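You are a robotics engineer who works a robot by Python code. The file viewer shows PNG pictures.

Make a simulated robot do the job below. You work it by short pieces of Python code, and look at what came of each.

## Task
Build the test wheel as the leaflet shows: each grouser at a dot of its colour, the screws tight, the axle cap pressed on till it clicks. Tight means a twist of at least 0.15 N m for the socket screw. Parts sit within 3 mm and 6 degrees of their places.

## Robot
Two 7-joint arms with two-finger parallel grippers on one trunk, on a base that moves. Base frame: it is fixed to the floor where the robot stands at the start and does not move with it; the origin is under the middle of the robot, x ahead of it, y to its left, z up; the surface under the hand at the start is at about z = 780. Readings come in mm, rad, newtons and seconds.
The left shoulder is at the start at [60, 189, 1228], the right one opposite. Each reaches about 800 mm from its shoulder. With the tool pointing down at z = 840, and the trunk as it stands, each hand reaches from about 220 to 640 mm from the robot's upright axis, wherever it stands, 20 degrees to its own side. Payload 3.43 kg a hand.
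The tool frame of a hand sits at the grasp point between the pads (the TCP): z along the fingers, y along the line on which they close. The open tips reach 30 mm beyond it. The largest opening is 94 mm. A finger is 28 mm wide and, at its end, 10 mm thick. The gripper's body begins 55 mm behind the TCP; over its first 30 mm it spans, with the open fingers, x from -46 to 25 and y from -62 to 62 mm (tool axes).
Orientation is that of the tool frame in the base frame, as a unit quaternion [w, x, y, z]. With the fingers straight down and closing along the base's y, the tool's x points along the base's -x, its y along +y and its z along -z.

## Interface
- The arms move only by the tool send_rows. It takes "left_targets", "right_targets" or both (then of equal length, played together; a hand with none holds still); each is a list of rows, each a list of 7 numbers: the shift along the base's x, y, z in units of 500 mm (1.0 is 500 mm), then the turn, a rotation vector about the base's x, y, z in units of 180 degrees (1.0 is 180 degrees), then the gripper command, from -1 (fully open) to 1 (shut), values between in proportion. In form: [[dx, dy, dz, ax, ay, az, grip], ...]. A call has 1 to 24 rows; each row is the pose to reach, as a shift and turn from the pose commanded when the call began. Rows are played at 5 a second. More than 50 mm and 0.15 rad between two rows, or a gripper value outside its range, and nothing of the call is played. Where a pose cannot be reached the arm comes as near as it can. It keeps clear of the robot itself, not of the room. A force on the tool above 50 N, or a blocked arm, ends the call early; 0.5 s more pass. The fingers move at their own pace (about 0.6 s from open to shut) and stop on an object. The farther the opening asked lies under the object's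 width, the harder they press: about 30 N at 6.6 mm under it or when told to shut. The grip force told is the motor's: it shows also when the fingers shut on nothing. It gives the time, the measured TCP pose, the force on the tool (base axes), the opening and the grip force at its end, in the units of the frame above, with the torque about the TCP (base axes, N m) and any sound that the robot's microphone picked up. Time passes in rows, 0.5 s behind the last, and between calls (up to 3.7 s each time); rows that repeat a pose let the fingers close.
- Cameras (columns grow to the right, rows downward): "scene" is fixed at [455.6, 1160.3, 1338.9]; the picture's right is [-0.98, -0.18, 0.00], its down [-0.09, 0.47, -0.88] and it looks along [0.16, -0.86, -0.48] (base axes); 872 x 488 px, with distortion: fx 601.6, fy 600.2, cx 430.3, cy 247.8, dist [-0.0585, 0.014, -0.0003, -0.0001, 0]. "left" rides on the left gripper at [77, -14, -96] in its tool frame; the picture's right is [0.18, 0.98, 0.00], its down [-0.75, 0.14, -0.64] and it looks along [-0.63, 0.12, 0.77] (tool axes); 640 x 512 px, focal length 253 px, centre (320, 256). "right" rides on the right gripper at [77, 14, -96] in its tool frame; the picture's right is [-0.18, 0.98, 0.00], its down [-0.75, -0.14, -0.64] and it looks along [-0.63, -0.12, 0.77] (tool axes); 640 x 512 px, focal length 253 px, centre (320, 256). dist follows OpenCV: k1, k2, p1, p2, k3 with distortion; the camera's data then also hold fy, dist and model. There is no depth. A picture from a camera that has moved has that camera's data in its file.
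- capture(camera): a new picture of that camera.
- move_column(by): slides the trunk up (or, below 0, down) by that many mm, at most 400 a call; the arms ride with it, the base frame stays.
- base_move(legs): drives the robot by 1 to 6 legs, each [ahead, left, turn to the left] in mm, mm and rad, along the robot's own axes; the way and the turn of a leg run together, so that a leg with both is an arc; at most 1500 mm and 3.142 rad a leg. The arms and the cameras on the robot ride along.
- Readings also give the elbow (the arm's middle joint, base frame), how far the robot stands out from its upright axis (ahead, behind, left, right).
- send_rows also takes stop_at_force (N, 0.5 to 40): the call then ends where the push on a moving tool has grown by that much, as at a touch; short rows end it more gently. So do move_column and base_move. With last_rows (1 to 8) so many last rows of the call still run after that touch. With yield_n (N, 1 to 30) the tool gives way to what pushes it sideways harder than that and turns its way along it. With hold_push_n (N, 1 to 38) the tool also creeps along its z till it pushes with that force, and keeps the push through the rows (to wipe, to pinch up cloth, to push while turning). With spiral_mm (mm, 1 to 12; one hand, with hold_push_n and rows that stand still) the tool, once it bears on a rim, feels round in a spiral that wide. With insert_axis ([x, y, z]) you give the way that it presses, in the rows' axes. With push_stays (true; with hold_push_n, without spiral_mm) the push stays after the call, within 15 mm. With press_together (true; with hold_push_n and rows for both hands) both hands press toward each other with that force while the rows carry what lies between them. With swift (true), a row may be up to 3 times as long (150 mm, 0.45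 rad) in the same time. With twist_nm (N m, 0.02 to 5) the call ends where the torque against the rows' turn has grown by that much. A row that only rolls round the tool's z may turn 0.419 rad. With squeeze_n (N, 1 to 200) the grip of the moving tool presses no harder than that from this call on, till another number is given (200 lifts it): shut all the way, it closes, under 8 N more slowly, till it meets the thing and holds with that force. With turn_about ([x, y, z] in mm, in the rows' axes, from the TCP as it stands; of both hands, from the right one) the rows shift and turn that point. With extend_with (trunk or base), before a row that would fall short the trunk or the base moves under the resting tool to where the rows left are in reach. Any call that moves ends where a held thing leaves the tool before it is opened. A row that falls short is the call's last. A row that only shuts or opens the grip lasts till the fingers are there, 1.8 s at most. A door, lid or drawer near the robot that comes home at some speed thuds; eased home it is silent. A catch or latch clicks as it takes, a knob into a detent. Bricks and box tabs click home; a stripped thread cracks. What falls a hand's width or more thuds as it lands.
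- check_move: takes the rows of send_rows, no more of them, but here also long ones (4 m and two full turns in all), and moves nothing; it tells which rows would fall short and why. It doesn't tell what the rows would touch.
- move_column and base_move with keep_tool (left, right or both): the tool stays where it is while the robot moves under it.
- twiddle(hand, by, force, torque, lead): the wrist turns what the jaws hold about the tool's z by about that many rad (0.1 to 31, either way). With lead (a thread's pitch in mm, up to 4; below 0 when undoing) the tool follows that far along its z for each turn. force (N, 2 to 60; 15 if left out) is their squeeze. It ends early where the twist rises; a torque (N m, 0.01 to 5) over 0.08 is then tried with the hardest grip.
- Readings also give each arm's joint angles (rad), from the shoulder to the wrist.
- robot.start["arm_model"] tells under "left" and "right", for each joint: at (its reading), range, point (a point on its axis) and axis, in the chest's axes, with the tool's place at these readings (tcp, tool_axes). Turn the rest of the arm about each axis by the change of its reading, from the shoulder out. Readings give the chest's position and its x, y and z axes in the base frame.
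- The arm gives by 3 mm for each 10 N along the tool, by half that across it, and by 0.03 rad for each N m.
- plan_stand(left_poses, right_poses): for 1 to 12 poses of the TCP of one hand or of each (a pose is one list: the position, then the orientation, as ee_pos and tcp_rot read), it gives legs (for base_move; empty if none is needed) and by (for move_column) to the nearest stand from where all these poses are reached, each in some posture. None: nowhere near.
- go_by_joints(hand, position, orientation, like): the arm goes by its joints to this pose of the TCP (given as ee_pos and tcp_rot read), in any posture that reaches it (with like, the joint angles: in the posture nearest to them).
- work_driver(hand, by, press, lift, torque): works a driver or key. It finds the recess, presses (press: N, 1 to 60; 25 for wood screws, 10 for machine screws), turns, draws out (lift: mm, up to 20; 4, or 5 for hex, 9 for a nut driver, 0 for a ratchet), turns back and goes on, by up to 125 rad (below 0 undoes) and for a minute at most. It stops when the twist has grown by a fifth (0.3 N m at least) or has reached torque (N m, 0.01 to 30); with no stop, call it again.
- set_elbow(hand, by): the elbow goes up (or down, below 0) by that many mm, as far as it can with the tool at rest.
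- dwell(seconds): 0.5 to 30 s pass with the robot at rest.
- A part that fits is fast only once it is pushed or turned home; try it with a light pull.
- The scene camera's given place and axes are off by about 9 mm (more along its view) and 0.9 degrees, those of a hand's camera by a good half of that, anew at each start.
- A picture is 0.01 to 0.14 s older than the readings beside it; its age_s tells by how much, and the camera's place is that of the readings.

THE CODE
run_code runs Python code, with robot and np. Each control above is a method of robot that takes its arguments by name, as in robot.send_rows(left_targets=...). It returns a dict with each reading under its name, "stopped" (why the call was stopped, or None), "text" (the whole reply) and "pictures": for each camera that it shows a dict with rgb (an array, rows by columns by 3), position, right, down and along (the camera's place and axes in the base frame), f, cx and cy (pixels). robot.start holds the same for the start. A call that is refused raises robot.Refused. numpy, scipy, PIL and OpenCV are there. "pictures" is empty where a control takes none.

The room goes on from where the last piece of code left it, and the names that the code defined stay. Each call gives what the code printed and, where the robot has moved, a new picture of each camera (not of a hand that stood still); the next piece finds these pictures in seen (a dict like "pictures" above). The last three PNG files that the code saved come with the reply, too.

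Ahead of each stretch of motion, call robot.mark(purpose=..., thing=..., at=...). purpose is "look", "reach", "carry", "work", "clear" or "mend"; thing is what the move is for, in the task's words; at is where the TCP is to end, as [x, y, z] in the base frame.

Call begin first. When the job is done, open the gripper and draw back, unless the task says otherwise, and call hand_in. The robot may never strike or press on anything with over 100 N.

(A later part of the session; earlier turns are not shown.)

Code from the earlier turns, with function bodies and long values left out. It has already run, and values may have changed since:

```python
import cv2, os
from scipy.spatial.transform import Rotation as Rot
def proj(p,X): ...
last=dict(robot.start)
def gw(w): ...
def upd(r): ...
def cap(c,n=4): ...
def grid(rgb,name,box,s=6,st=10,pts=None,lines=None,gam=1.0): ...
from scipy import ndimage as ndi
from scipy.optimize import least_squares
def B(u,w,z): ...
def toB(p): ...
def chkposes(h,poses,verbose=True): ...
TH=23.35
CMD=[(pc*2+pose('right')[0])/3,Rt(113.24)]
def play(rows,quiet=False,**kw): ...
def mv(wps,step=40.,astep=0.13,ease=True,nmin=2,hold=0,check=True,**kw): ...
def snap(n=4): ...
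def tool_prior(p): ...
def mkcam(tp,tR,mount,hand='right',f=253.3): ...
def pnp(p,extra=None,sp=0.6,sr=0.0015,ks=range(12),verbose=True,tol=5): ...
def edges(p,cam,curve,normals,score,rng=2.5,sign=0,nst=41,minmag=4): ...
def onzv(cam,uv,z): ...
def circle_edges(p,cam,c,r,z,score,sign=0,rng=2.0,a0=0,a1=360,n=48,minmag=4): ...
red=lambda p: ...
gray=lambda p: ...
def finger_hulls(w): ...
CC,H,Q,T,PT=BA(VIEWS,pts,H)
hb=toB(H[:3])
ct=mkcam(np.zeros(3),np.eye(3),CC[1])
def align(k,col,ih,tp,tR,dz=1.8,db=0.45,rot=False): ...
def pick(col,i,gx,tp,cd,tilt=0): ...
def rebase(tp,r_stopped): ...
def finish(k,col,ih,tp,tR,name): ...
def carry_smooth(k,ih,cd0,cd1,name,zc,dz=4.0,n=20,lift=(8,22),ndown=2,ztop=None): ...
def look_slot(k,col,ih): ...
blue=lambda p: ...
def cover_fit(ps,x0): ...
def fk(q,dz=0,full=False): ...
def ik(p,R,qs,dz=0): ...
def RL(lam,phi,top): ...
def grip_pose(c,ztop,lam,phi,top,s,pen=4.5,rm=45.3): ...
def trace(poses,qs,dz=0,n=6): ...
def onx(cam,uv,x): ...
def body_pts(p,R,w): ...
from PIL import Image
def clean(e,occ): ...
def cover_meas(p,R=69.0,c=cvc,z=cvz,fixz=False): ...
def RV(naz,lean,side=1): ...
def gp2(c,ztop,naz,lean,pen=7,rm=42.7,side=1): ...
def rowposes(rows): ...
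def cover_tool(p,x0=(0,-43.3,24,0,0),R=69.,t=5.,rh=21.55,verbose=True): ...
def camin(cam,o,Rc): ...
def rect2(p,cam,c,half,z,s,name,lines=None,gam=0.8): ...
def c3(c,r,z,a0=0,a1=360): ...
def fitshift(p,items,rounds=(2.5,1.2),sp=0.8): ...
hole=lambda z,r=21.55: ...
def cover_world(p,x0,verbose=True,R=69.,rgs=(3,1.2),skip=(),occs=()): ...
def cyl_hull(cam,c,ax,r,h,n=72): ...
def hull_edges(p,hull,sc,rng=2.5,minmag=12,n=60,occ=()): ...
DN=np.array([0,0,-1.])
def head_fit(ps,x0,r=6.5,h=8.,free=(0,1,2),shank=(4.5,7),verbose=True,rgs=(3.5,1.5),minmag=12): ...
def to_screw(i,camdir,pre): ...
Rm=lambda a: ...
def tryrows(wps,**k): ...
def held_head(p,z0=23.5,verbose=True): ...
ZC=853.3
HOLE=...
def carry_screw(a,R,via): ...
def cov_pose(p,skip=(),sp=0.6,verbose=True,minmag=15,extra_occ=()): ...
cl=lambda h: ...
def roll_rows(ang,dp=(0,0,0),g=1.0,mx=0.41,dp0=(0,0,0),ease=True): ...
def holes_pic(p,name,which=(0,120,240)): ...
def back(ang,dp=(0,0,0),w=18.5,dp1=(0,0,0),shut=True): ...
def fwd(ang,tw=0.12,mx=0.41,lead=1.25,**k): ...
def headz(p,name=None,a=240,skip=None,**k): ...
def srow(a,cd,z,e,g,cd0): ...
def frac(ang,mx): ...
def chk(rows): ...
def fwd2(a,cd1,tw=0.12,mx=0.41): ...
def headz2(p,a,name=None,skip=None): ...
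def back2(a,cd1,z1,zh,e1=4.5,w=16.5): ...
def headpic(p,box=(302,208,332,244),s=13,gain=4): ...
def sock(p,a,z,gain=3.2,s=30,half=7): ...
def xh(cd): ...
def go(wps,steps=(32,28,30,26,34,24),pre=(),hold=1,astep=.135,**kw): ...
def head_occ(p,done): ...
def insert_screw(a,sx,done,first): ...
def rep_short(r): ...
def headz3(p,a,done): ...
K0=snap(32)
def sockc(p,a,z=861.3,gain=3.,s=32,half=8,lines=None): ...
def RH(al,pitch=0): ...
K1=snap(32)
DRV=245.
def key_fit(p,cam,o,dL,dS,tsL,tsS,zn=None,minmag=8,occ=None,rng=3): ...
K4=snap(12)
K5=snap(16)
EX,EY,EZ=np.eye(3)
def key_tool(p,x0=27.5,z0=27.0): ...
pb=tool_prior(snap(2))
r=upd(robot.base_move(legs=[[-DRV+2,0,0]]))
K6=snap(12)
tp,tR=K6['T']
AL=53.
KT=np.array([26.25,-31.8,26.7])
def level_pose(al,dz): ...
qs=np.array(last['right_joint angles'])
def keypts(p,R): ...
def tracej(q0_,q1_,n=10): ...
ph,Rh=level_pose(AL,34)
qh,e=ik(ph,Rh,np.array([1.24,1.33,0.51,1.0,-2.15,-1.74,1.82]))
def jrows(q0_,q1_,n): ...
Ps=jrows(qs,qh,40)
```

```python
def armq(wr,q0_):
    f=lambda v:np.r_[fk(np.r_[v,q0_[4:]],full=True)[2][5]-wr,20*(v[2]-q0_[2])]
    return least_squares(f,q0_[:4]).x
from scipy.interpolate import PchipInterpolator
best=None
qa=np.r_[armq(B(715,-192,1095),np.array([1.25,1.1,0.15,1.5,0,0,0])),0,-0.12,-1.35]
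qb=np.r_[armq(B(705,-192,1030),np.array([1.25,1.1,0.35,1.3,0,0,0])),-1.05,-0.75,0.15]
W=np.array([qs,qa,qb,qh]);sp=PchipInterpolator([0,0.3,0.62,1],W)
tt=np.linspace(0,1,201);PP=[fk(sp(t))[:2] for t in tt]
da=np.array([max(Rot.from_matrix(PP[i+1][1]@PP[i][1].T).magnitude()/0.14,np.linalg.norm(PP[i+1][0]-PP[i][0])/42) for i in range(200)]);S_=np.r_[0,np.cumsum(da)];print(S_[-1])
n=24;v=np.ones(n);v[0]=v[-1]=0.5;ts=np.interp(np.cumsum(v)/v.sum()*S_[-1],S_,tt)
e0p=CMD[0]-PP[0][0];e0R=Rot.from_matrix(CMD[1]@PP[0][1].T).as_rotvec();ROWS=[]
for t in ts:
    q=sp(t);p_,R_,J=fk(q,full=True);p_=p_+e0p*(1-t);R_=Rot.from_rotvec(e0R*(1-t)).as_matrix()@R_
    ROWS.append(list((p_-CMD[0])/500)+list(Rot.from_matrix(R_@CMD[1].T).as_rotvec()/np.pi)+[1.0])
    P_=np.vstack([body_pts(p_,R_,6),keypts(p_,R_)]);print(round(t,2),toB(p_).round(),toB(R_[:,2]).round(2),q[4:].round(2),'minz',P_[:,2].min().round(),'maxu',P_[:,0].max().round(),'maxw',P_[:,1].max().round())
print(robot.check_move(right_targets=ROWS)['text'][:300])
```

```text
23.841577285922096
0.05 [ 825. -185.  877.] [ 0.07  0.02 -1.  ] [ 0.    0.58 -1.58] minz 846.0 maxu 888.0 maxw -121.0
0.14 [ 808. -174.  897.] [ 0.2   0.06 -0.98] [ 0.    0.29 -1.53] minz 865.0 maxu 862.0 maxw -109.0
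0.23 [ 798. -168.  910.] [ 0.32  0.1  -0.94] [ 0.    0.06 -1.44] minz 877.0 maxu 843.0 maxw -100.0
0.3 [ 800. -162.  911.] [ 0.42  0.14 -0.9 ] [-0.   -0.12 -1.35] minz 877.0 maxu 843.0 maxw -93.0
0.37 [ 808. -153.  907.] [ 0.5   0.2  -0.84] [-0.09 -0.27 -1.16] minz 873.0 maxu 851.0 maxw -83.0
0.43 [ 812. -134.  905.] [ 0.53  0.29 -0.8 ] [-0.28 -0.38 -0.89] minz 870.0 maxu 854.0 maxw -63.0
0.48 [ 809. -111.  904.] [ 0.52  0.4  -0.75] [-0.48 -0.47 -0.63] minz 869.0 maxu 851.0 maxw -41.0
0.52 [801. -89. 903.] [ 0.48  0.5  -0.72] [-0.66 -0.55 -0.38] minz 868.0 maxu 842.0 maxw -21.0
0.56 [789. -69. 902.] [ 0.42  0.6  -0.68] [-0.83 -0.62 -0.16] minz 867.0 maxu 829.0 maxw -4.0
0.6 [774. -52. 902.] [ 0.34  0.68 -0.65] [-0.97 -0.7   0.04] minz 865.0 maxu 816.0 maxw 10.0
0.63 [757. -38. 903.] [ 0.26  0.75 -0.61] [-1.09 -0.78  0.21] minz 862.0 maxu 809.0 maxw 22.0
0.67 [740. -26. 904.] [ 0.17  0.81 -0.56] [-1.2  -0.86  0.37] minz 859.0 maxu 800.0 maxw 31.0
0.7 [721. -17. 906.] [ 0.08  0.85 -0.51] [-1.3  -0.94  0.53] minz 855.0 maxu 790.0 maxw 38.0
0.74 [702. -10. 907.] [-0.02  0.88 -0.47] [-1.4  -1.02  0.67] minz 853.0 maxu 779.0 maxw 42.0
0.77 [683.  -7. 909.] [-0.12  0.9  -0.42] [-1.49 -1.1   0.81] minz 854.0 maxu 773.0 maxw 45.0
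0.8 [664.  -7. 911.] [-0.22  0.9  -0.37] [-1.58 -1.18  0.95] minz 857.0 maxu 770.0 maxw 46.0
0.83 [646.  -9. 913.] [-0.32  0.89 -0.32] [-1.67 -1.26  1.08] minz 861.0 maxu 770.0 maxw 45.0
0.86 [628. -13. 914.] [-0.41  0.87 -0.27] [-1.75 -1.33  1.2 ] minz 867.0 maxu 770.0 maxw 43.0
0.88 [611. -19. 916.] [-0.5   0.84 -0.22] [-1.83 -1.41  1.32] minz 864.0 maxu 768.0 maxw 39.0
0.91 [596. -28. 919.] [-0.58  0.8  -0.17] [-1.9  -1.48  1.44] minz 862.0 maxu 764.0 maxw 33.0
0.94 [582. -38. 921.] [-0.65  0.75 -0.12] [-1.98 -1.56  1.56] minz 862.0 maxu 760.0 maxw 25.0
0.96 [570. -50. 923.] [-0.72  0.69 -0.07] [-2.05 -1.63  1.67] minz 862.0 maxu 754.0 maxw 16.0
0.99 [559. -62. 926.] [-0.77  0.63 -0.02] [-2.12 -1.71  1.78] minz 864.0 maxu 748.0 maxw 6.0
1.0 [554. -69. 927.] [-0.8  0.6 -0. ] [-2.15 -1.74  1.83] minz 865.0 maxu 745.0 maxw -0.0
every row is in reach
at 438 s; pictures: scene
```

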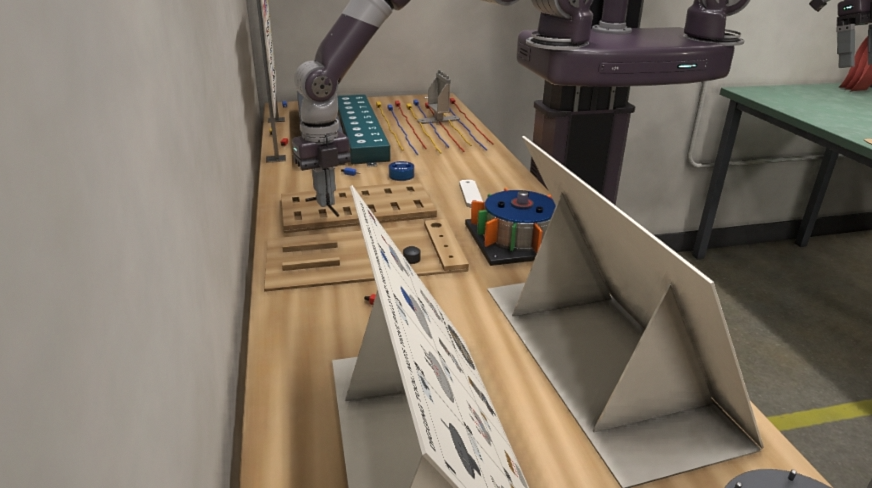

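```python
r=play(ROWS)
K7=snap(24);pnp(K7);key_tool(K7)
tp,tR=K7['T'];print('tool err',toB(tp-CMD[0]),np.degrees(toB(Rot.from_matrix(tR@CMD[1].T).as_rotvec())))
print('socket in tool',tR.T@(B(*HOLE[0],861.3)-tp))
Image.fromarray(K7['rgb']).resize((1280,1024),Image.LANCZOS).save('k7.png')
S7=cap('scene',16);grid(S7['rgb'],'s7.png',(455,150,565,240),s=10,gam=0.8)
```

```text
t 443.1 cmd [554.08 -69.19 927.1 ] [233. -53.  37.] | read [554.16 -67.68 926.  ] [232.75 -52.76  37.24] | cam [554.16 -67.68 926.  ] [232.75 -52.76  37.24]
   F [-0.13  0.71  0.2 ] T [0.03 0.01 0.  ] w 6.2 gf 29.9 q [1.248, 1.56, -0.04, 1.395, -2.159, -1.698, 1.751] chest z 1208.9 stopped None
pnp [] [553.72 -67.21 926.97] [232.77 -52.77  37.23] shift [0. 0. 0.] res px 0.00
short arm x at y=0 26.67 at -33 26.10 slope 0.98 deg width 6.38 tip [ 26.09 -32.87  27.  ]
tool err [-0.36  1.99 -0.13] [ 0.33 -0.05 -0.23]
socket in tool [ 28.06 -65.59  24.93]
at 443 s; pictures: scene, right, k7.png, s7.png
```

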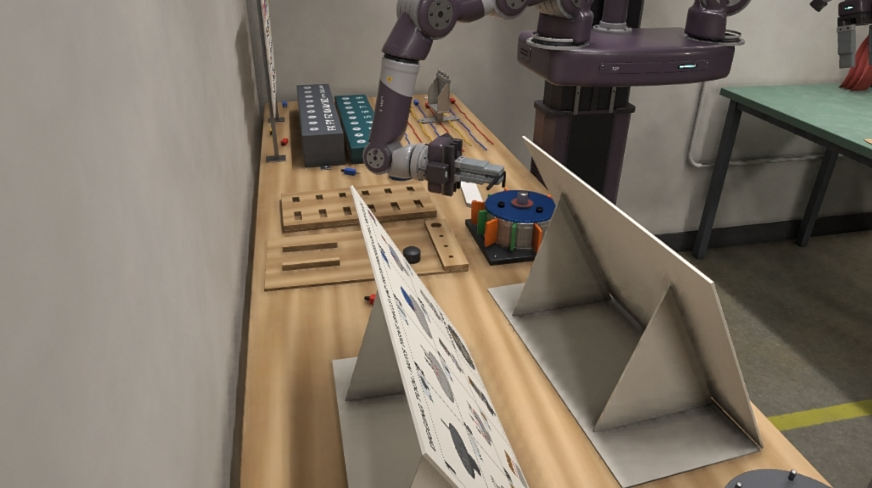

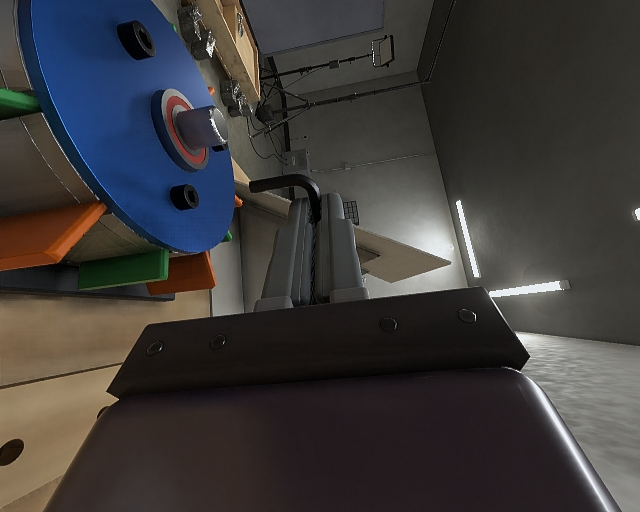

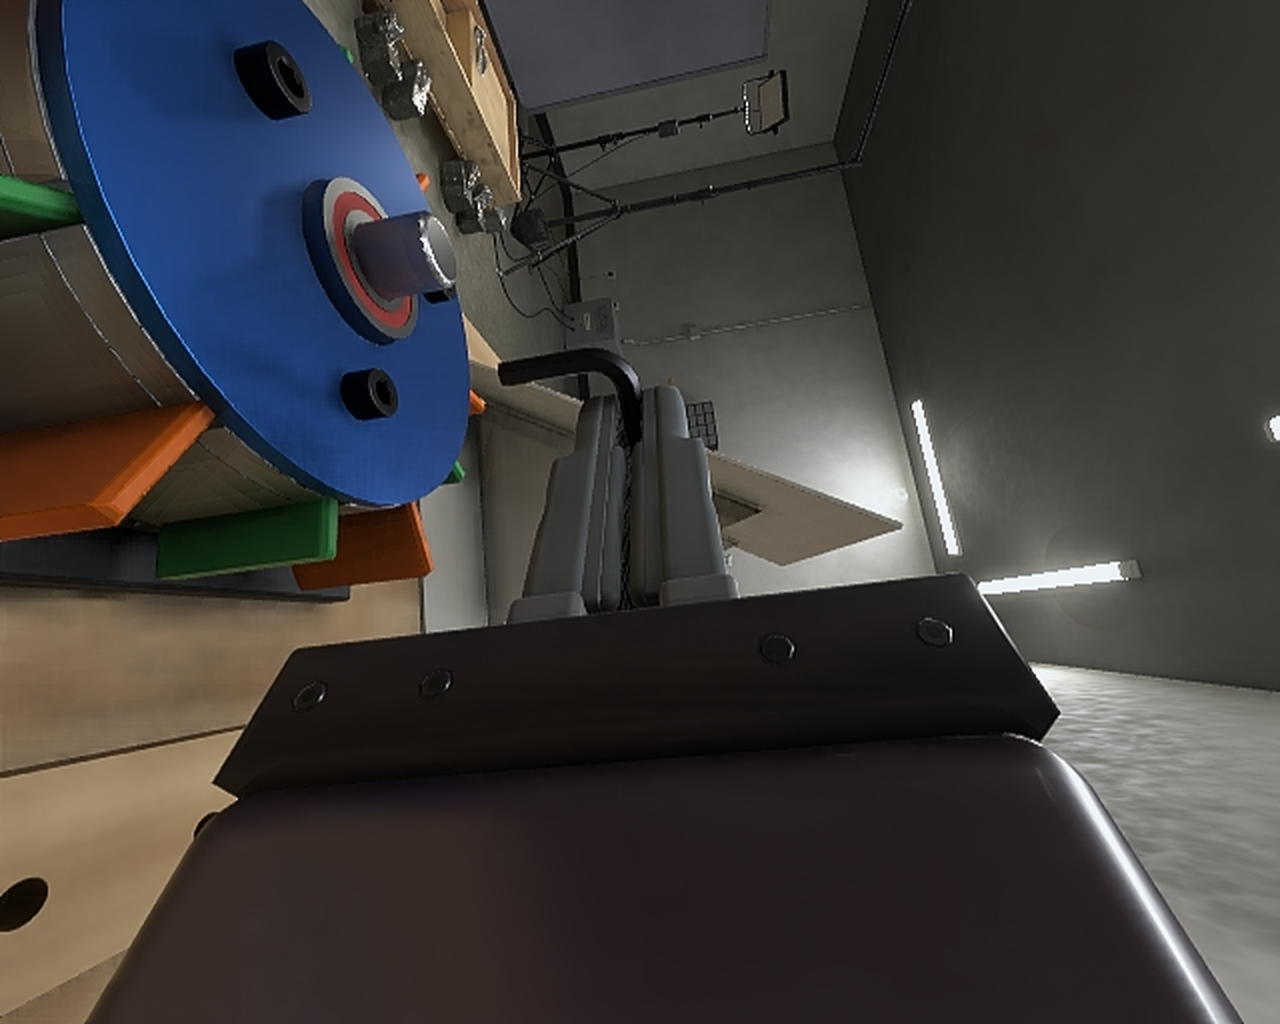

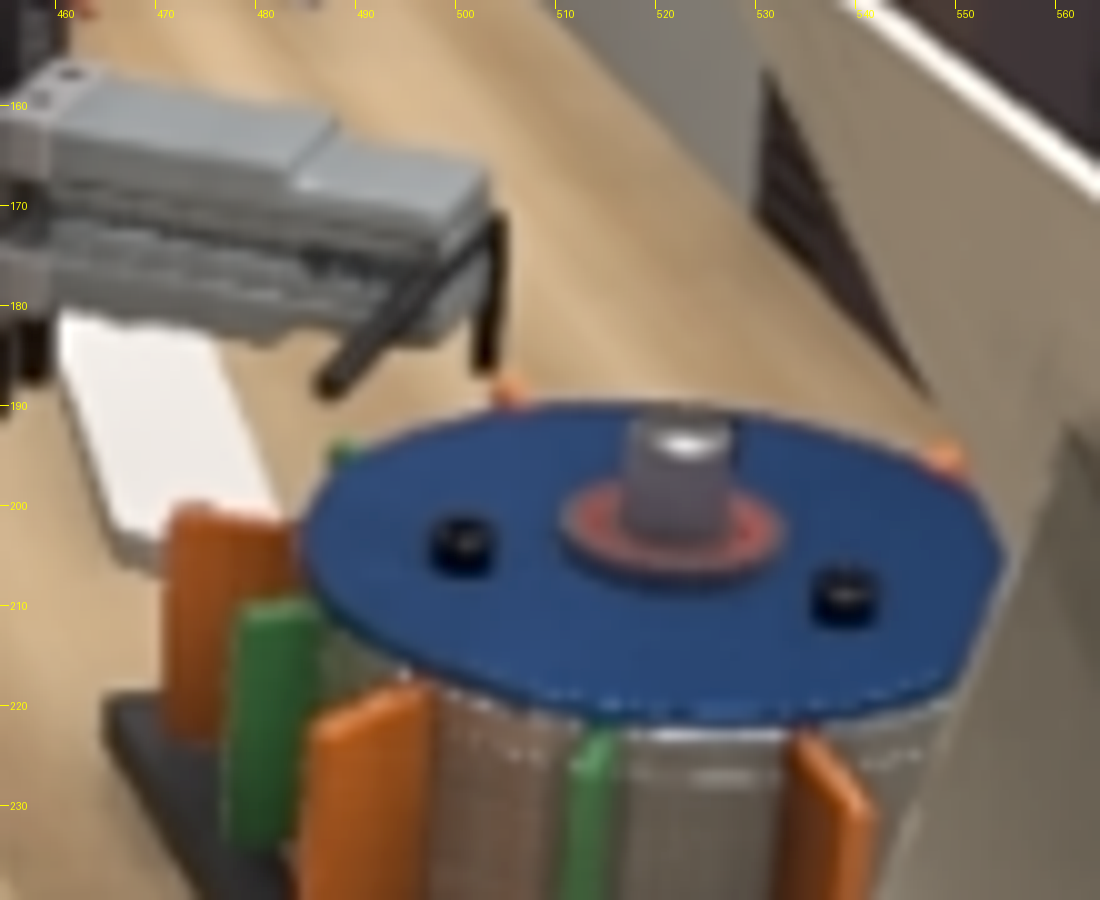

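```python
HEAD={a:hb[:2]+41*np.array([np.cos(np.radians(a-.26)),np.sin(np.radians(a-.26))]) for a in(0,120,240)}
def wheel_pose(p,heads=(0,240),occs=(),sp=1.5,sr=0.004,verbose=True,e0=None,rimrange=(0,360),zr=859.0):
    tp0,tR0=tool_prior(p);v=np.zeros(10) if e0 is None else e0.copy() # shift, turn, cover centre offset, ring z, head z
    bl=ndi.gaussian_filter(p['rgb'][...,2].astype(float)-0.5*p['rgb'][...,0],0.3);bb=p['rgb'][...,2].astype(float);rd=red(p)
    camf=lambda v:mkcam(tp0+v[:3],Rot.from_rotvec(v[3:6]).as_matrix()@tR0,CC[1])
    def curve_res(cam,c,r,z,uv):
        P_=proj(cam,c3(c,r,z));t=np.radians(np.linspace(0,360,721)+TH);P_=proj(cam,B(c[0],c[1],z)+r*np.c_[np.cos(t),np.sin(t),0*t])
        d=np.linalg.norm(P_[None,:-1]-uv[:,None],axis=2);j=d.argmin(1);T=P_[j+1]-P_[j];T/=np.linalg.norm(T,axis=1)[:,None];w_=uv-P_[j]
        return T[:,0]*w_[:,1]-T[:,1]*w_[:,0]
    for rg in (5,2.5,1.3):
        cam=camf(v);occ=finger_hulls(p['w'])+list(occs)
        ax=cv2.convexHull(np.vstack([proj(cam,c3(hb[:2],10.5,z)) for z in(859,877.8)]).astype(np.float32))
        hh={a:cyl_hull(cam,B(*HEAD[a],861.3+v[9]),DN,6.42,8.2) for a in HEAD}
        cc_=hb[:2]+[0.45,0]+v[6:8]
        ob=[]
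        e=clean(circle_edges(p,cam,cc_,69,ZC,bl,-1,rng=rg*1.0,n=120,minmag=6,a0=rimrange[0],a1=rimrange[1]),occ+[ax]+list(hh.values()));ob.append(('rim',e[:,:2]))
        for r_,sg in((17.6,-1),(13.5,1)):
            e=clean(circle_edges(p,cam,hb[:2],r_,zr+v[8],rd,sg,rng=min(rg,2.2),n=48,minmag=6),occ+[ax]);ob.append((r_,e[:,:2]))
        hd={a:hull_edges(p,hh[a],bb,rng=rg*1.2,minmag=10,occ=occ+[ax]) for a in heads}
        def f(v):
            cam=camf(v);o=[v[:3]/sp*.25,v[3:6]/sr*.25,v[6:8]/0.25*.25,[v[8]/.4*.25,v[9]/.2*.25]]
            for k,uv in ob:
                if len(uv): o.append(0.6*curve_res(cam,hb[:2]+[0.45,0]+v[6:8],69,ZC,uv) if k=='rim' else curve_res(cam,hb[:2],k,zr+v[8],uv))
            for a in heads:
                hl=cyl_hull(cam,B(*HEAD[a],861.3+v[9]),DN,6.42,8.2);o.append([cv2.pointPolygonTest(hl,tuple(map(float,q)),True) for q in hd[a]])
            return np.concatenate(o)
        st=np.array([.05]*3+[4e-4]*3+[.05]*4)
        s=least_squares(f,v,jac=lambda v:np.array([(f(v+d)-f(v-d))/(2*d.sum()) for d in np.diag(st)]).T,loss='soft_l1',f_scale=0.3,x_scale=st);v=s.x
    p['T']=(tp0+v[:3],Rot.from_rotvec(v[3:6]).as_matrix()@tR0);p['cam']=camf(v);p['v']=v
    if verbose: print('pose',toB(p['T'][0]),'shift',toB(v[:3]),'turn',np.degrees(toB(v[3:6])),'extra',v[6:],[len(u) for _,u in ob],[len(u) for u in hd.values()],'med %.2f'%np.median(np.abs(s.fun)))
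    return p['T']
def wheel_lines(p):
    cam=p['cam'];v=p['v'];return [proj(cam,c3(hb[:2]+[0.45,0]+v[6:8],69,ZC)),proj(cam,c3(hb[:2],17.6,859+v[8]))]+[cl(cyl_hull(cam,B(*HEAD[a],861.3+v[9]),DN,6.42,8.2)) for a in HEAD]+[proj(cam,c3(HEAD[a],3.6,861.3+v[9])) for a in HEAD]
tp,tR=wheel_pose(K7)
print('socket in tool',tR.T@(B(*HEAD[0],861.3)-tp))
grid(K7['rgb'],'k7a.png',(100,10,270,225),s=5,gam=0.6,lines=wheel_lines(K7))
for p,hs in((K0,(240,120)),(K1,(0,))): wheel_pose(p,heads=hs)
```

```text
pose [554.23 -69.   926.02] shift [ 0.51 -1.8  -0.95] turn [ 0.05 -0.15 -0.21] extra [-0.05 -0.04 -0.5   0.12] [79, 35, 30] [60, 60] med 0.14
socket in tool [ 27.37 -64.55  26.34]
pose [520.85 -70.49 885.54] shift [-0.   -0.37 -0.08] turn [-0.05 -0.03  0.  ] extra [ 0.33  0.   -0.26  0.63] [69, 35, 28] [60, 60] med 0.23
pose [586.08 -63.8  904.57] shift [ 0.91 -1.53 -0.86] turn [ 0.64  0.27 -0.47] extra [-0.37  0.34  0.9   0.1 ] [58, 18, 14] [60] med 0.10
at 443 s; pictures: k7a.png
```

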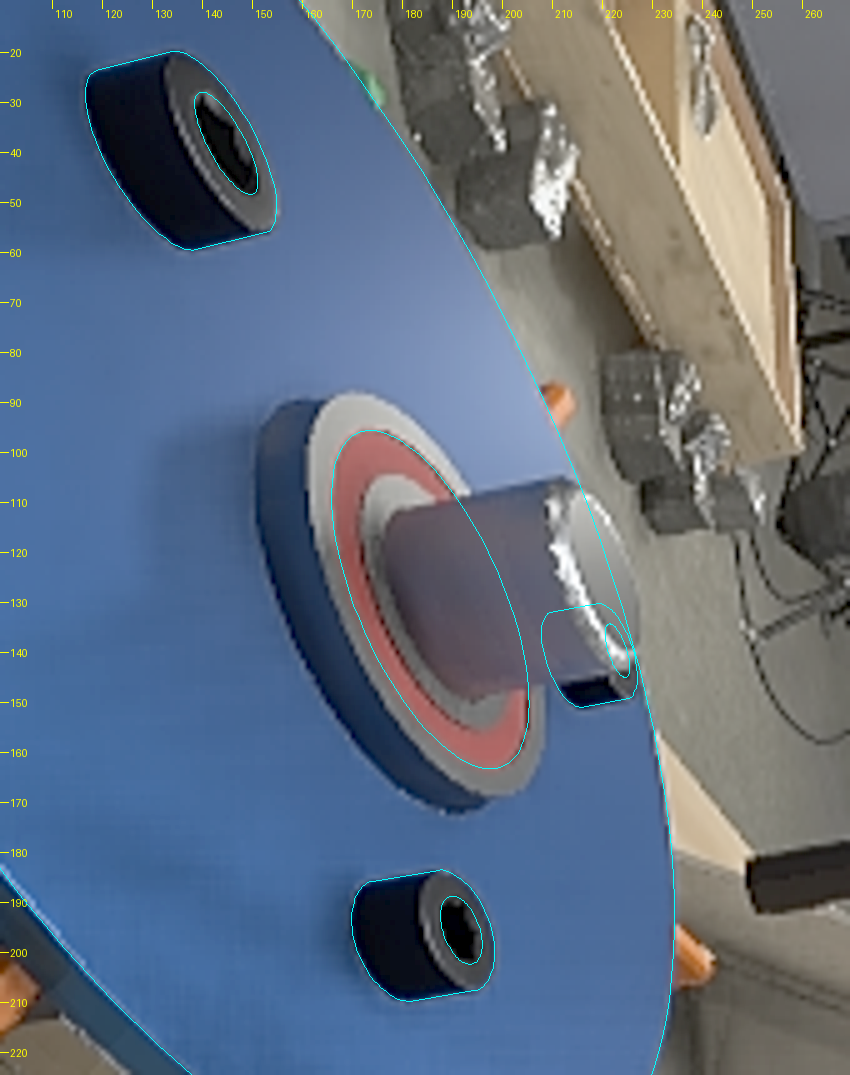

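```python
R_=CMD[1];d=R_@np.array([0.95,0,-0.2])+[0,0,-29.7]
r=mv([(CMD[0]+d,R_,1.0)],step=12,hold=1)
K8=snap(24)
def key_occ(): return [cv2.convexHull(proj(ct,np.array([[26.2+a,y,26.7+b] for a in(-3.7,3.7) for b in(-3.2,3.2) for y in(-32.3,3)])).astype(np.float32))]
tp,tR=wheel_pose(K8,occs=key_occ(),e0=K7['v']);print('socket in tool',tR.T@(B(*HEAD[0],861.3)-tp))
def hexl(c,ax,e1,L,r=3.46):
    e2=np.cross(ax,e1);V=np.array([c+r*(np.cos(t)*e1+np.sin(t)*e2) for t in np.radians(np.arange(0,361,60))]);return V,V-ax*L
V0,V1=hexl(KT,-EY,EX,20)
grid(K8['rgb'],'k8a.png',(220,160,300,215),s=14,gam=0.5,lines=wheel_lines(K8)[2:]+[proj(ct,V0),cl(cv2.convexHull(proj(ct,np.vstack([V0,V1])).astype(np.float32)))])
grid(K8['rgb'],'k8b.png',(220,160,300,215),s=14,gam=0.5)
S8=cap('scene',32);grid(S8['rgb'],'s8.png',(488,178,516,212),s=30,gam=0.7,st=5)
```

```text
t 444.6 cmd [553.67 -70.07 897.4 ] [233. -53.  37.] | read [552.79 -69.6  898.1 ] [232.69 -52.69  37.31] | cam [552.79 -69.6  898.1 ] [232.69 -52.69  37.31]
   F [-1.17 -0.69 -0.3 ] T [ 0.   -0.02  0.  ] w 6.2 gf 29.9 q [1.25, 1.658, -0.044, 1.292, -2.159, -1.703, 1.759] chest z 1208.9 stopped None
pose [553.77 -70.14 896.93] shift [ 0.4  -0.77 -1.28] turn [-0.05 -0.08 -0.25] extra [ 0.03  0.04 -0.56  0.2 ] [68, 36, 28] [50, 57] med 0.15
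socket in tool [ 25.98 -35.44  26.72]
at 445 s; pictures: scene, right, k8a.png, k8b.png, s8.png
```

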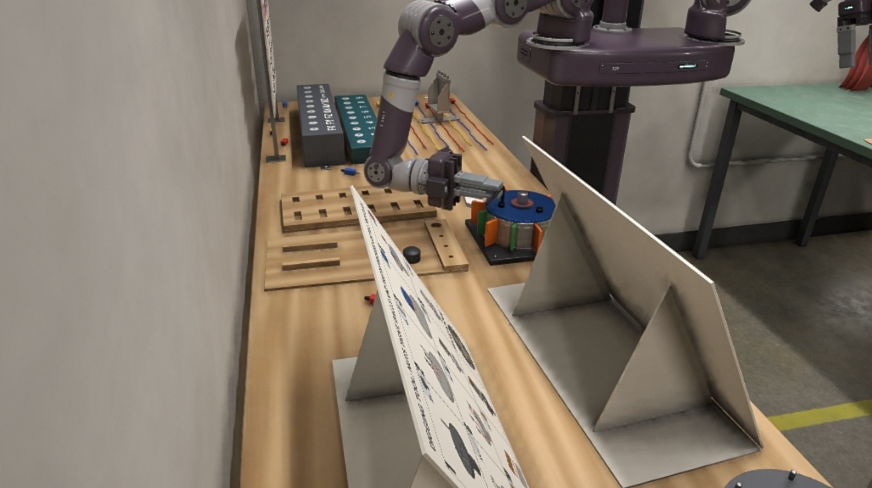

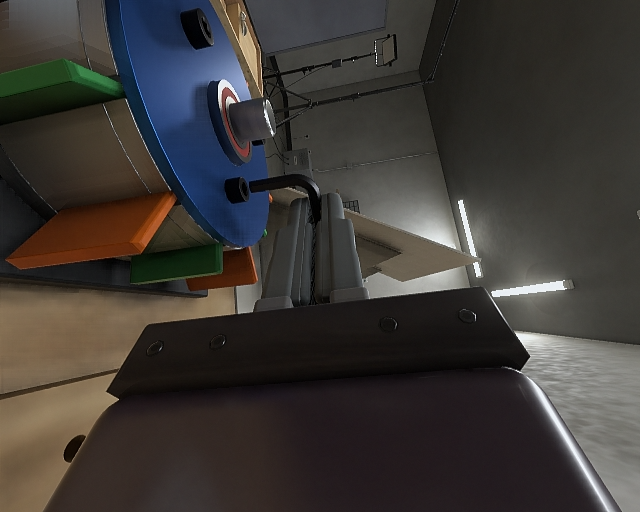

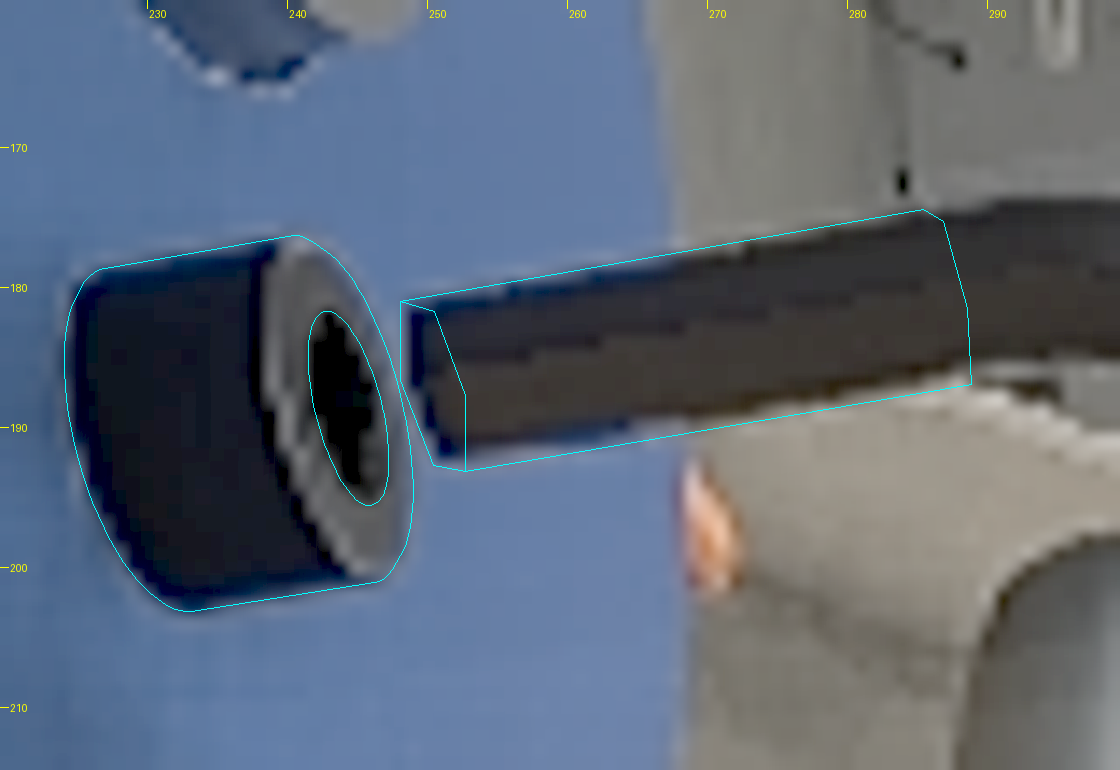

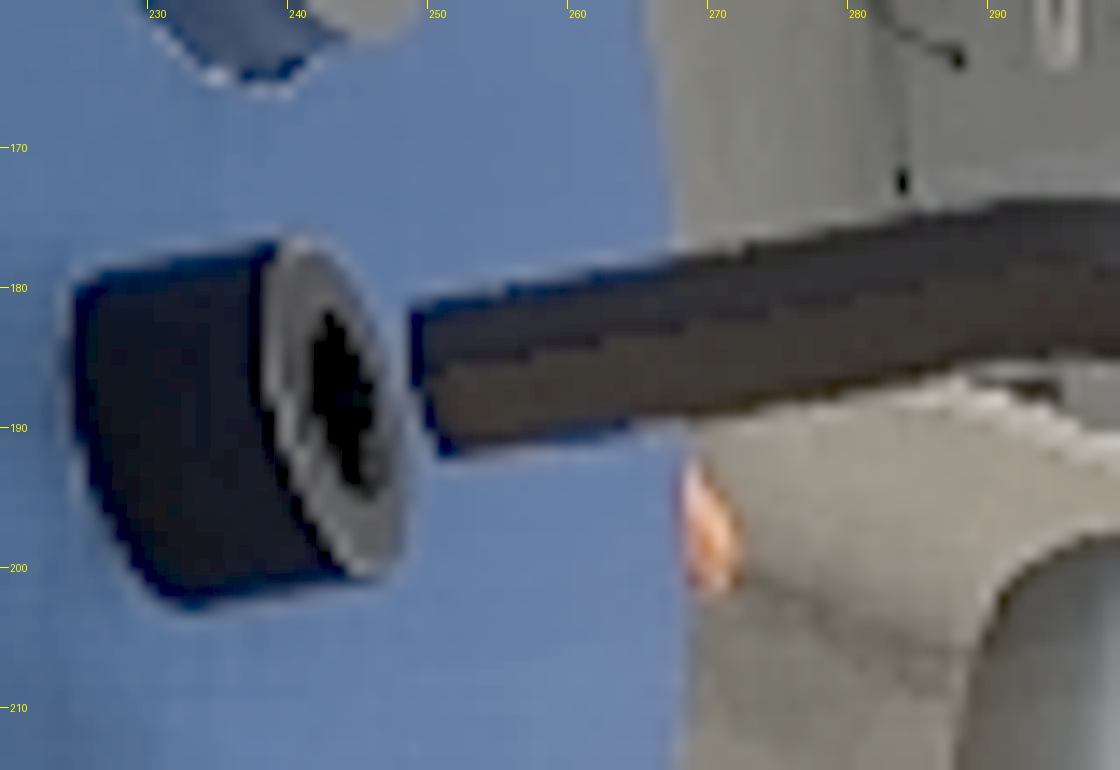

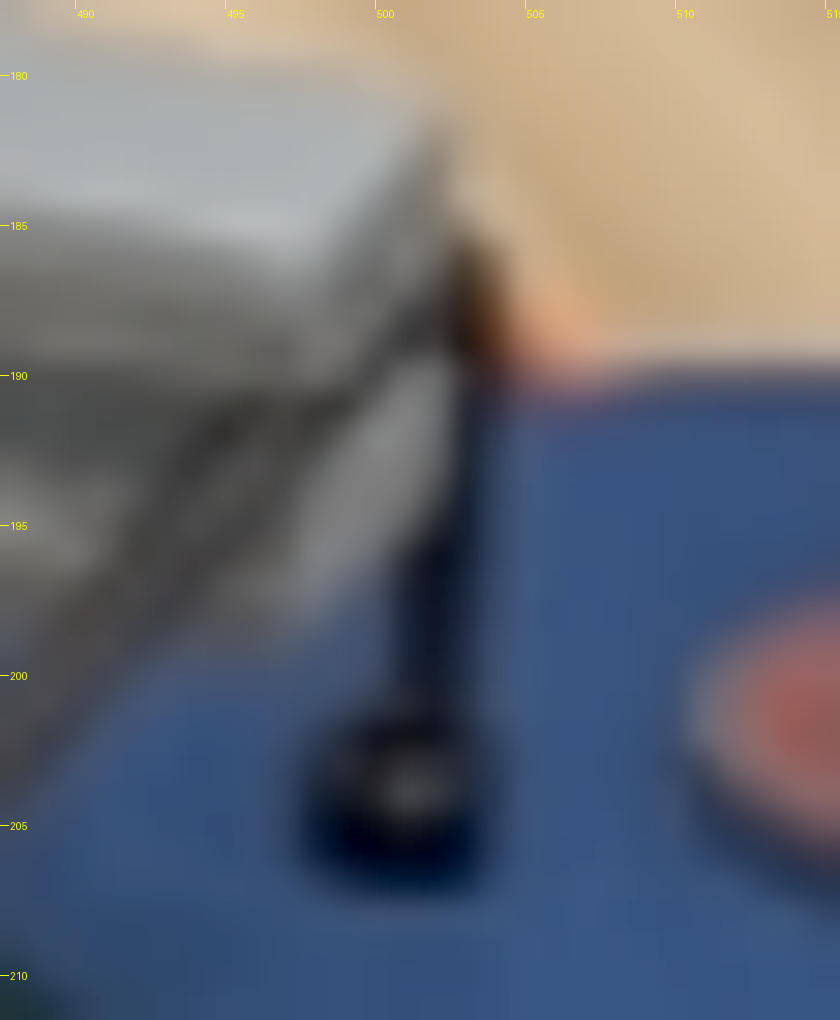

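```python
def rowc(im,row,c0,c1):
    v=im[row,c0:c1+1,2].astype(float);bg=np.linspace(v[:2].mean(),v[-2:].mean(),len(v));d=np.clip(bg-v,0,None);x=np.arange(c0,c1+1)
    xs=np.linspace(c0,c1,400);f=ndi.map_coordinates(d,[xs-c0],order=3);h=f.max()/2;i=np.where(f>h)[0]
    return (xs[i[0]]+xs[i[-1]])/2,xs[i[-1]]-xs[i[0]],(d*x).sum()/d.sum()
a,b=proj(Q['S'],np.array([B(*HEAD[0],861.3),B(*HEAD[0],881.3)]));sl=(b[0]-a[0])/(b[1]-a[1]);print(a,sl)
for nm,S_,rows_,c0,c1 in(('key',S8,(198,199,200),497,508),('head',S8,(203,204,205,206),494,508),('head alone',S7,(202,203,204,205,206),494,508)):
    for rw in rows_:
        m,wd,cg=rowc(S_['rgb'],rw,c0,c1);print(nm,rw,round(m-sl*(rw-203),2),round(wd,2),round(cg-sl*(rw-203),2))
R_=K8['T'][1];P0=B(*HEAD[0],861.3)
print('px per mm along tool x,z',[(proj(Q['S'],(P0+R_[:,i])[None])[0]-a).round(3) for i in(0,2)])
# the key in the earlier picture, against the wood
tp7,tR7=K7['T']
for rw in (178,180,182,184):
    v=S7['rgb'][rw,498:510,0].astype(float);xs=np.linspace(0,11,400);f=ndi.map_coordinates(v,[xs],order=3)
    ys=np.linspace(-32,0,100);P_=proj(Q['S'],tp7+np.c_[0*ys+26.2,ys,0*ys+26.7]@tR7.T);pred=np.interp(rw,P_[::-1,1],P_[::-1,0])
    i=np.where(f<(f.min()+v[-2:].mean())/2)[0];print(rw,498+(xs[i[0]]+xs[i[-1]])/2,xs[i[-1]]-xs[i[0]],'pred',pred)
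```

```text
[500.78 202.42] -0.07082388889405462
key 198 501.68 3.01 501.51
key 199 501.72 2.89 501.65
key 200 501.69 3.09 501.61
head 203 500.79 6.35 500.75
head 204 500.79 6.56 500.65
head 205 500.81 6.32 500.76
head 206 500.91 6.04 500.87
head alone 202 500.77 5.26 500.74
head alone 203 500.74 6.32 500.72
head alone 204 500.81 6.67 500.65
head alone 205 500.81 6.39 500.75
head alone 206 500.9 6.07 500.87
px per mm along tool x,z [array([ 0.17, -0.2 ]), array([0.51, 0.1 ])]
178 501.59774436090225 7.1954887218045105 pred 502.5354467594442
180 501.5563909774436 7.112781954887217 pred 502.3924333819761
182 501.4047619047619 6.809523809523809 pred 502.2493320072467
184 503.10025062656644 2.8120300751879697 pred 502.10614259110577
at 445 s; pictures: none, as the robot has not moved
```

```python
R_=CMD[1];d=R_@np.array([0.35,0,-1.6])+[0,0,-1.2]
r=mv([(CMD[0]+d,R_,1.0)],step=2,hold=1)
KT=np.array([25.45,-32.3,28.6])
def align_level(show=True):
    p=snap(24);tp,tR=wheel_pose(p,occs=key_occ(),e0=K8['v'],verbose=False);s_=tR.T@(B(*HEAD[0],861.3)-tp)
    sc=p['rgb'][...,2].astype(float);ys=np.arange(-30,-22,0.7);C_=np.c_[0*ys+KT[0],ys,0*ys+KT[2]];N=np.tile(EX,(len(ys),1))
    xk=np.mean([np.median(onzv(ct,edges(p,ct,C_+sg*3.4*N,sg*N,sc,2,1,minmag=6)[:,:2],KT[2])[:,0]) for sg in(1,-1)])
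    S_=cap('scene',32);kc=np.mean([rowc(S_['rgb'],rw,497,508)[0]-sl*(rw-203) for rw in (198,199,200)])
    A=np.array([[1,(77-KT[0])/(96+KT[2])],[0.17-0.014,0.51+0.007]]);b=np.array([(s_[0]+A[0,1]*s_[2])-(xk+A[0,1]*KT[2]),500.78-kc]);dd=np.linalg.solve(A,b)
    print('socket in tool',s_,'key x %.2f scene col %.2f -> move tool x,z by'%(xk,kc),dd,'gap %.1f'%(KT[1]-s_[1]))
    if show:
        grid(p['rgb'],'k8b.png',(220,160,300,215),s=12,gam=0.5);grid(S_['rgb'],'s8.png',(488,182,516,212),s=22,gam=0.7,st=5)
    return dd,KT[1]-s_[1],p
dd,gap,K9=align_level()
```

```text
t 445.5 cmd [554.74 -71.31 896.2 ] [233. -53.  37.] | read [553.25 -70.56 896.4 ] [232.76 -52.76  37.24] | cam [553.25 -70.56 896.4 ] [232.76 -52.76  37.24]
   F [ 0.49  0.12 -0.2 ] T [0.   0.01 0.  ] w 6.2 gf 30.3 q [1.255, 1.662, -0.045, 1.286, -2.162, -1.705, 1.761] chest z 1208.9 stopped None
socket in tool [ 25.34 -34.53  28.54] key x 25.62 scene col 500.97 -> move tool x,z by [-0.18 -0.31] gap 2.2
at 446 s; pictures: scene, k8b.png, s8.png
```

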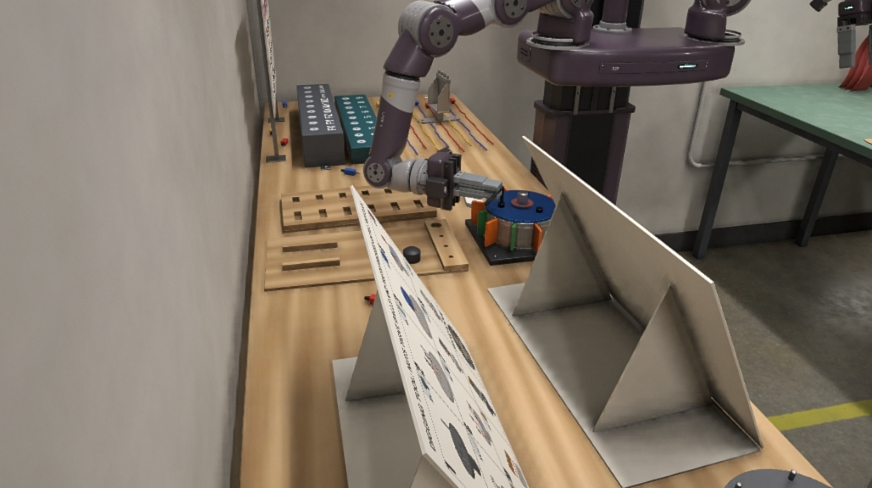

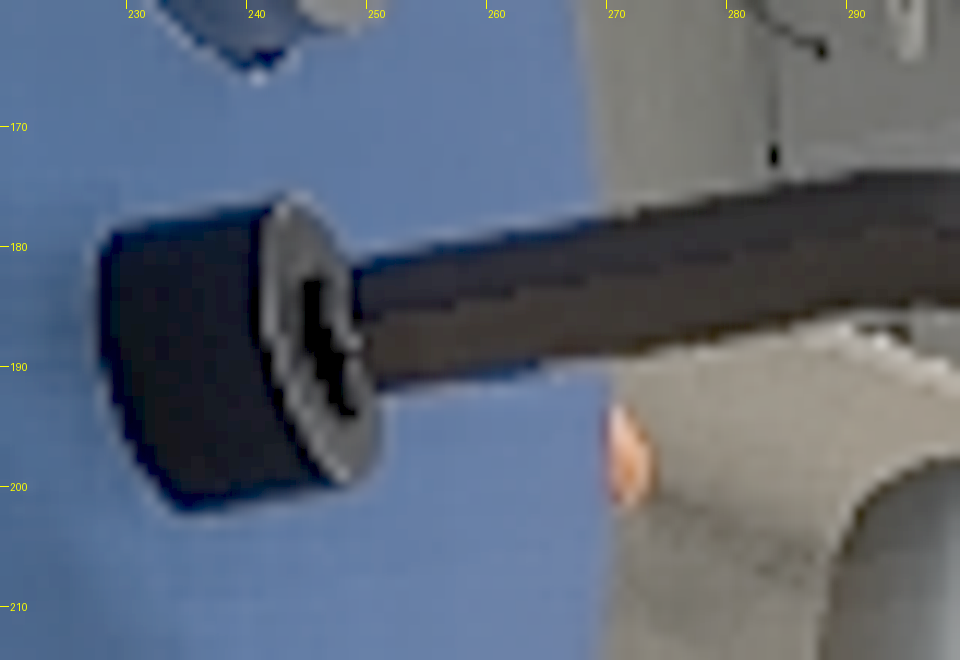

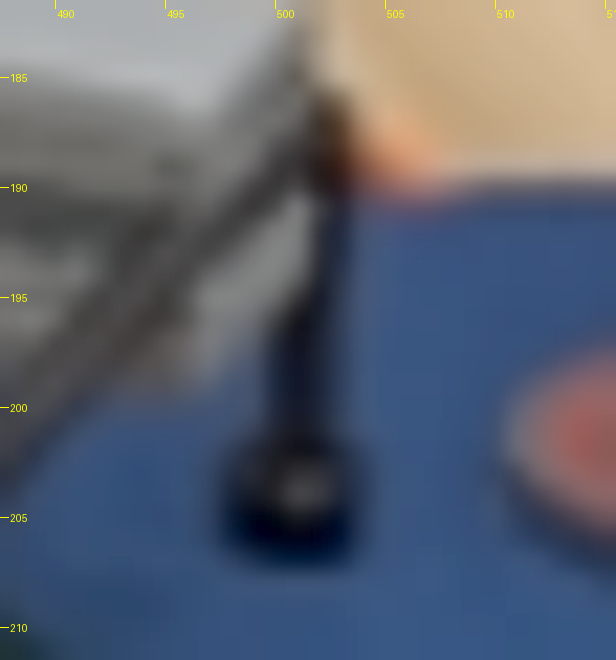

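```python
d=CMD[1]@np.array([-0.12,0,-0.25]);z0=CMD[0][2]
r=play([list((d+[0,0,-q])/500)+[0,0,0,1.0] for q in (0.7,1.5,2.3,3.1,3.9,4.7,5.5,6.3,7.1,7.6)],stop_at_force=2.5)
dd,gap,K10=align_level();key_tool(K10)
```

```text
t 448.2 cmd [555.01 -71.37 888.6 ] [233. -53.  37.] | read [554.68 -69.   890.5 ] [232.8  -52.81  37.19] | cam [554.68 -69.   890.5 ] [232.8  -52.81  37.19]
   F [ 0.05 -0.89 -0.3 ] T [-0.08 -0.01  0.01] w 6.2 gf 30.3 q [1.253, 1.686, -0.047, 1.258, -2.162, -1.709, 1.768] chest z 1208.9 stopped stopped in row 10 (right hand): the force on the tool changed by as much as was asked; the commanded pose now lies on the row's line, as far along as the tool got
  >> stopped in row 10 (right hand): the force on the tool changed by as much as was asked; the commanded pose now lies on the row's line, as far along as the tool got
socket in tool [ 25.55 -27.71  28.59] key x 25.65 scene col 501.08 -> move tool x,z by [ 0.15 -0.62] gap -4.6
short arm x at y=0 23.72 at -33 28.42 slope -8.16 deg width 6.95 tip [ 28.49 -37.09  27.  ]
at 448 s; pictures: scene, right, k8b.png, s8.png
```

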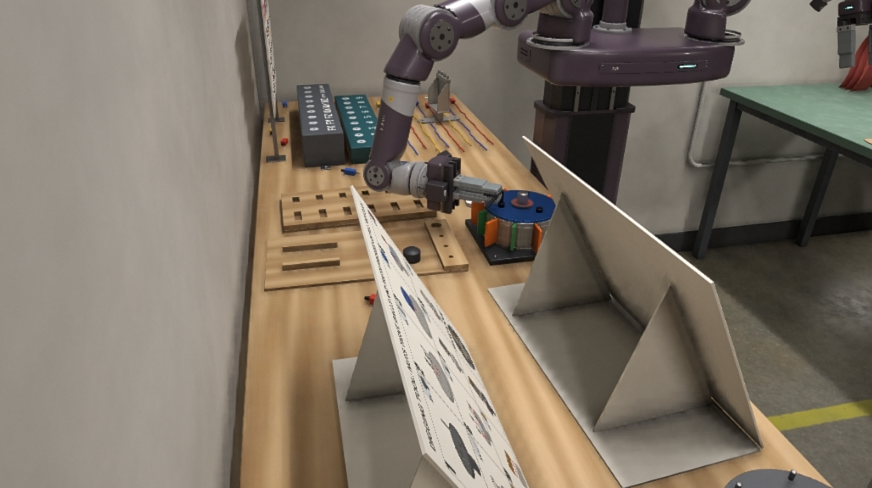

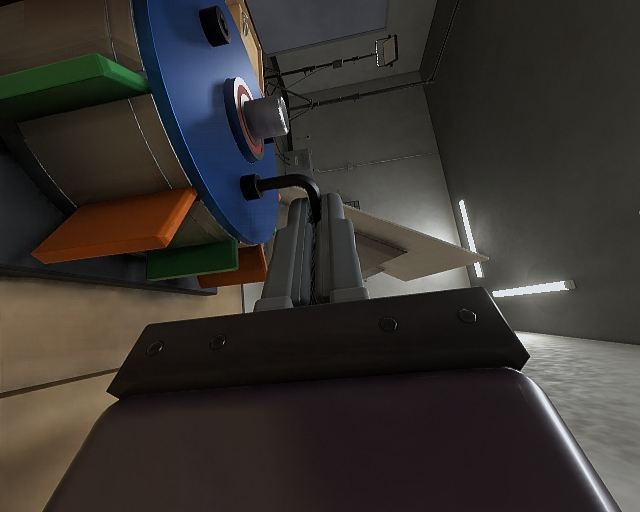

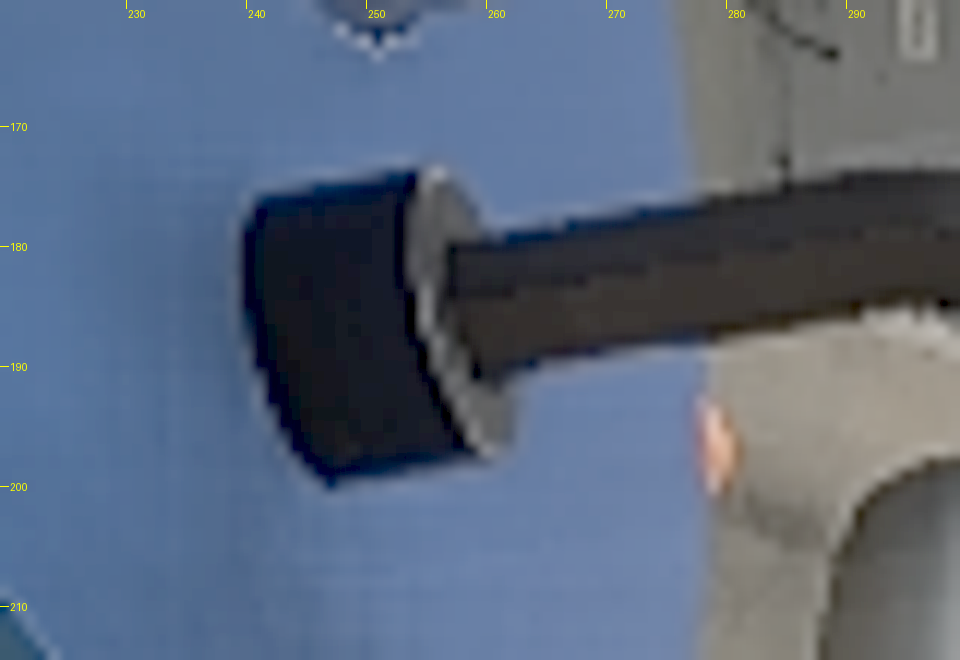

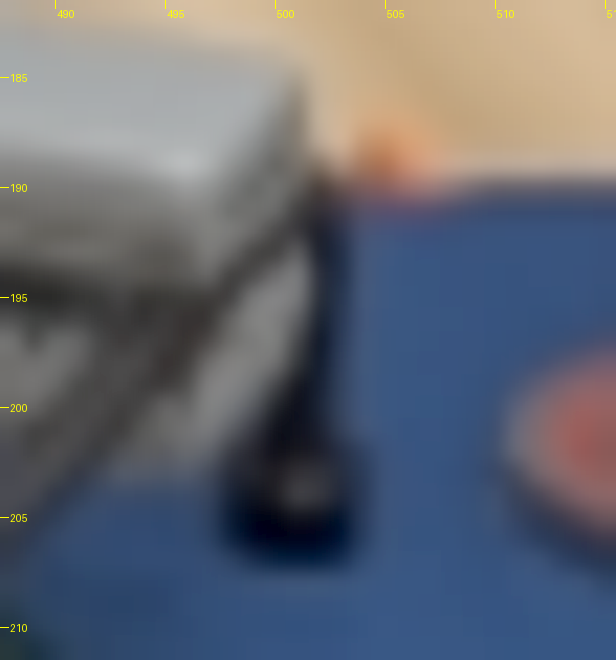

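```python
CMD[0][2]=889.6
r=play([[0,0,0,0,0,0,gw(9.5)],[0,0,0,0,0,0,gw(13)],[0,0,0,0,0,0,gw(16)]])
K11=snap(16)
Image.fromarray(np.hstack([p['rgb'][155:235,230:340] for p in (K10,K11)])).resize((1540,560),Image.BICUBIC).save('k11.png')
S_=cap('scene',16);grid(S_['rgb'],'s8.png',(470,175,520,215),s=20,gam=0.7,st=5)
```

```text
t 449.2 cmd [555.01 -71.37 889.6 ] [233. -53.  37.] | read [553.02 -69.81 889.9 ] [232.81 -52.81  37.19] | cam [553.02 -69.81 889.9 ] [232.81 -52.81  37.19]
   F [-1.39  0.82 -0.4 ] T [-0.   -0.03  0.01] w 15.6 gf 0.0 q [1.251, 1.689, -0.049, 1.253, -2.162, -1.71, 1.772] chest z 1208.9 stopped None
at 451 s; pictures: scene, right, k11.png, s8.png
```

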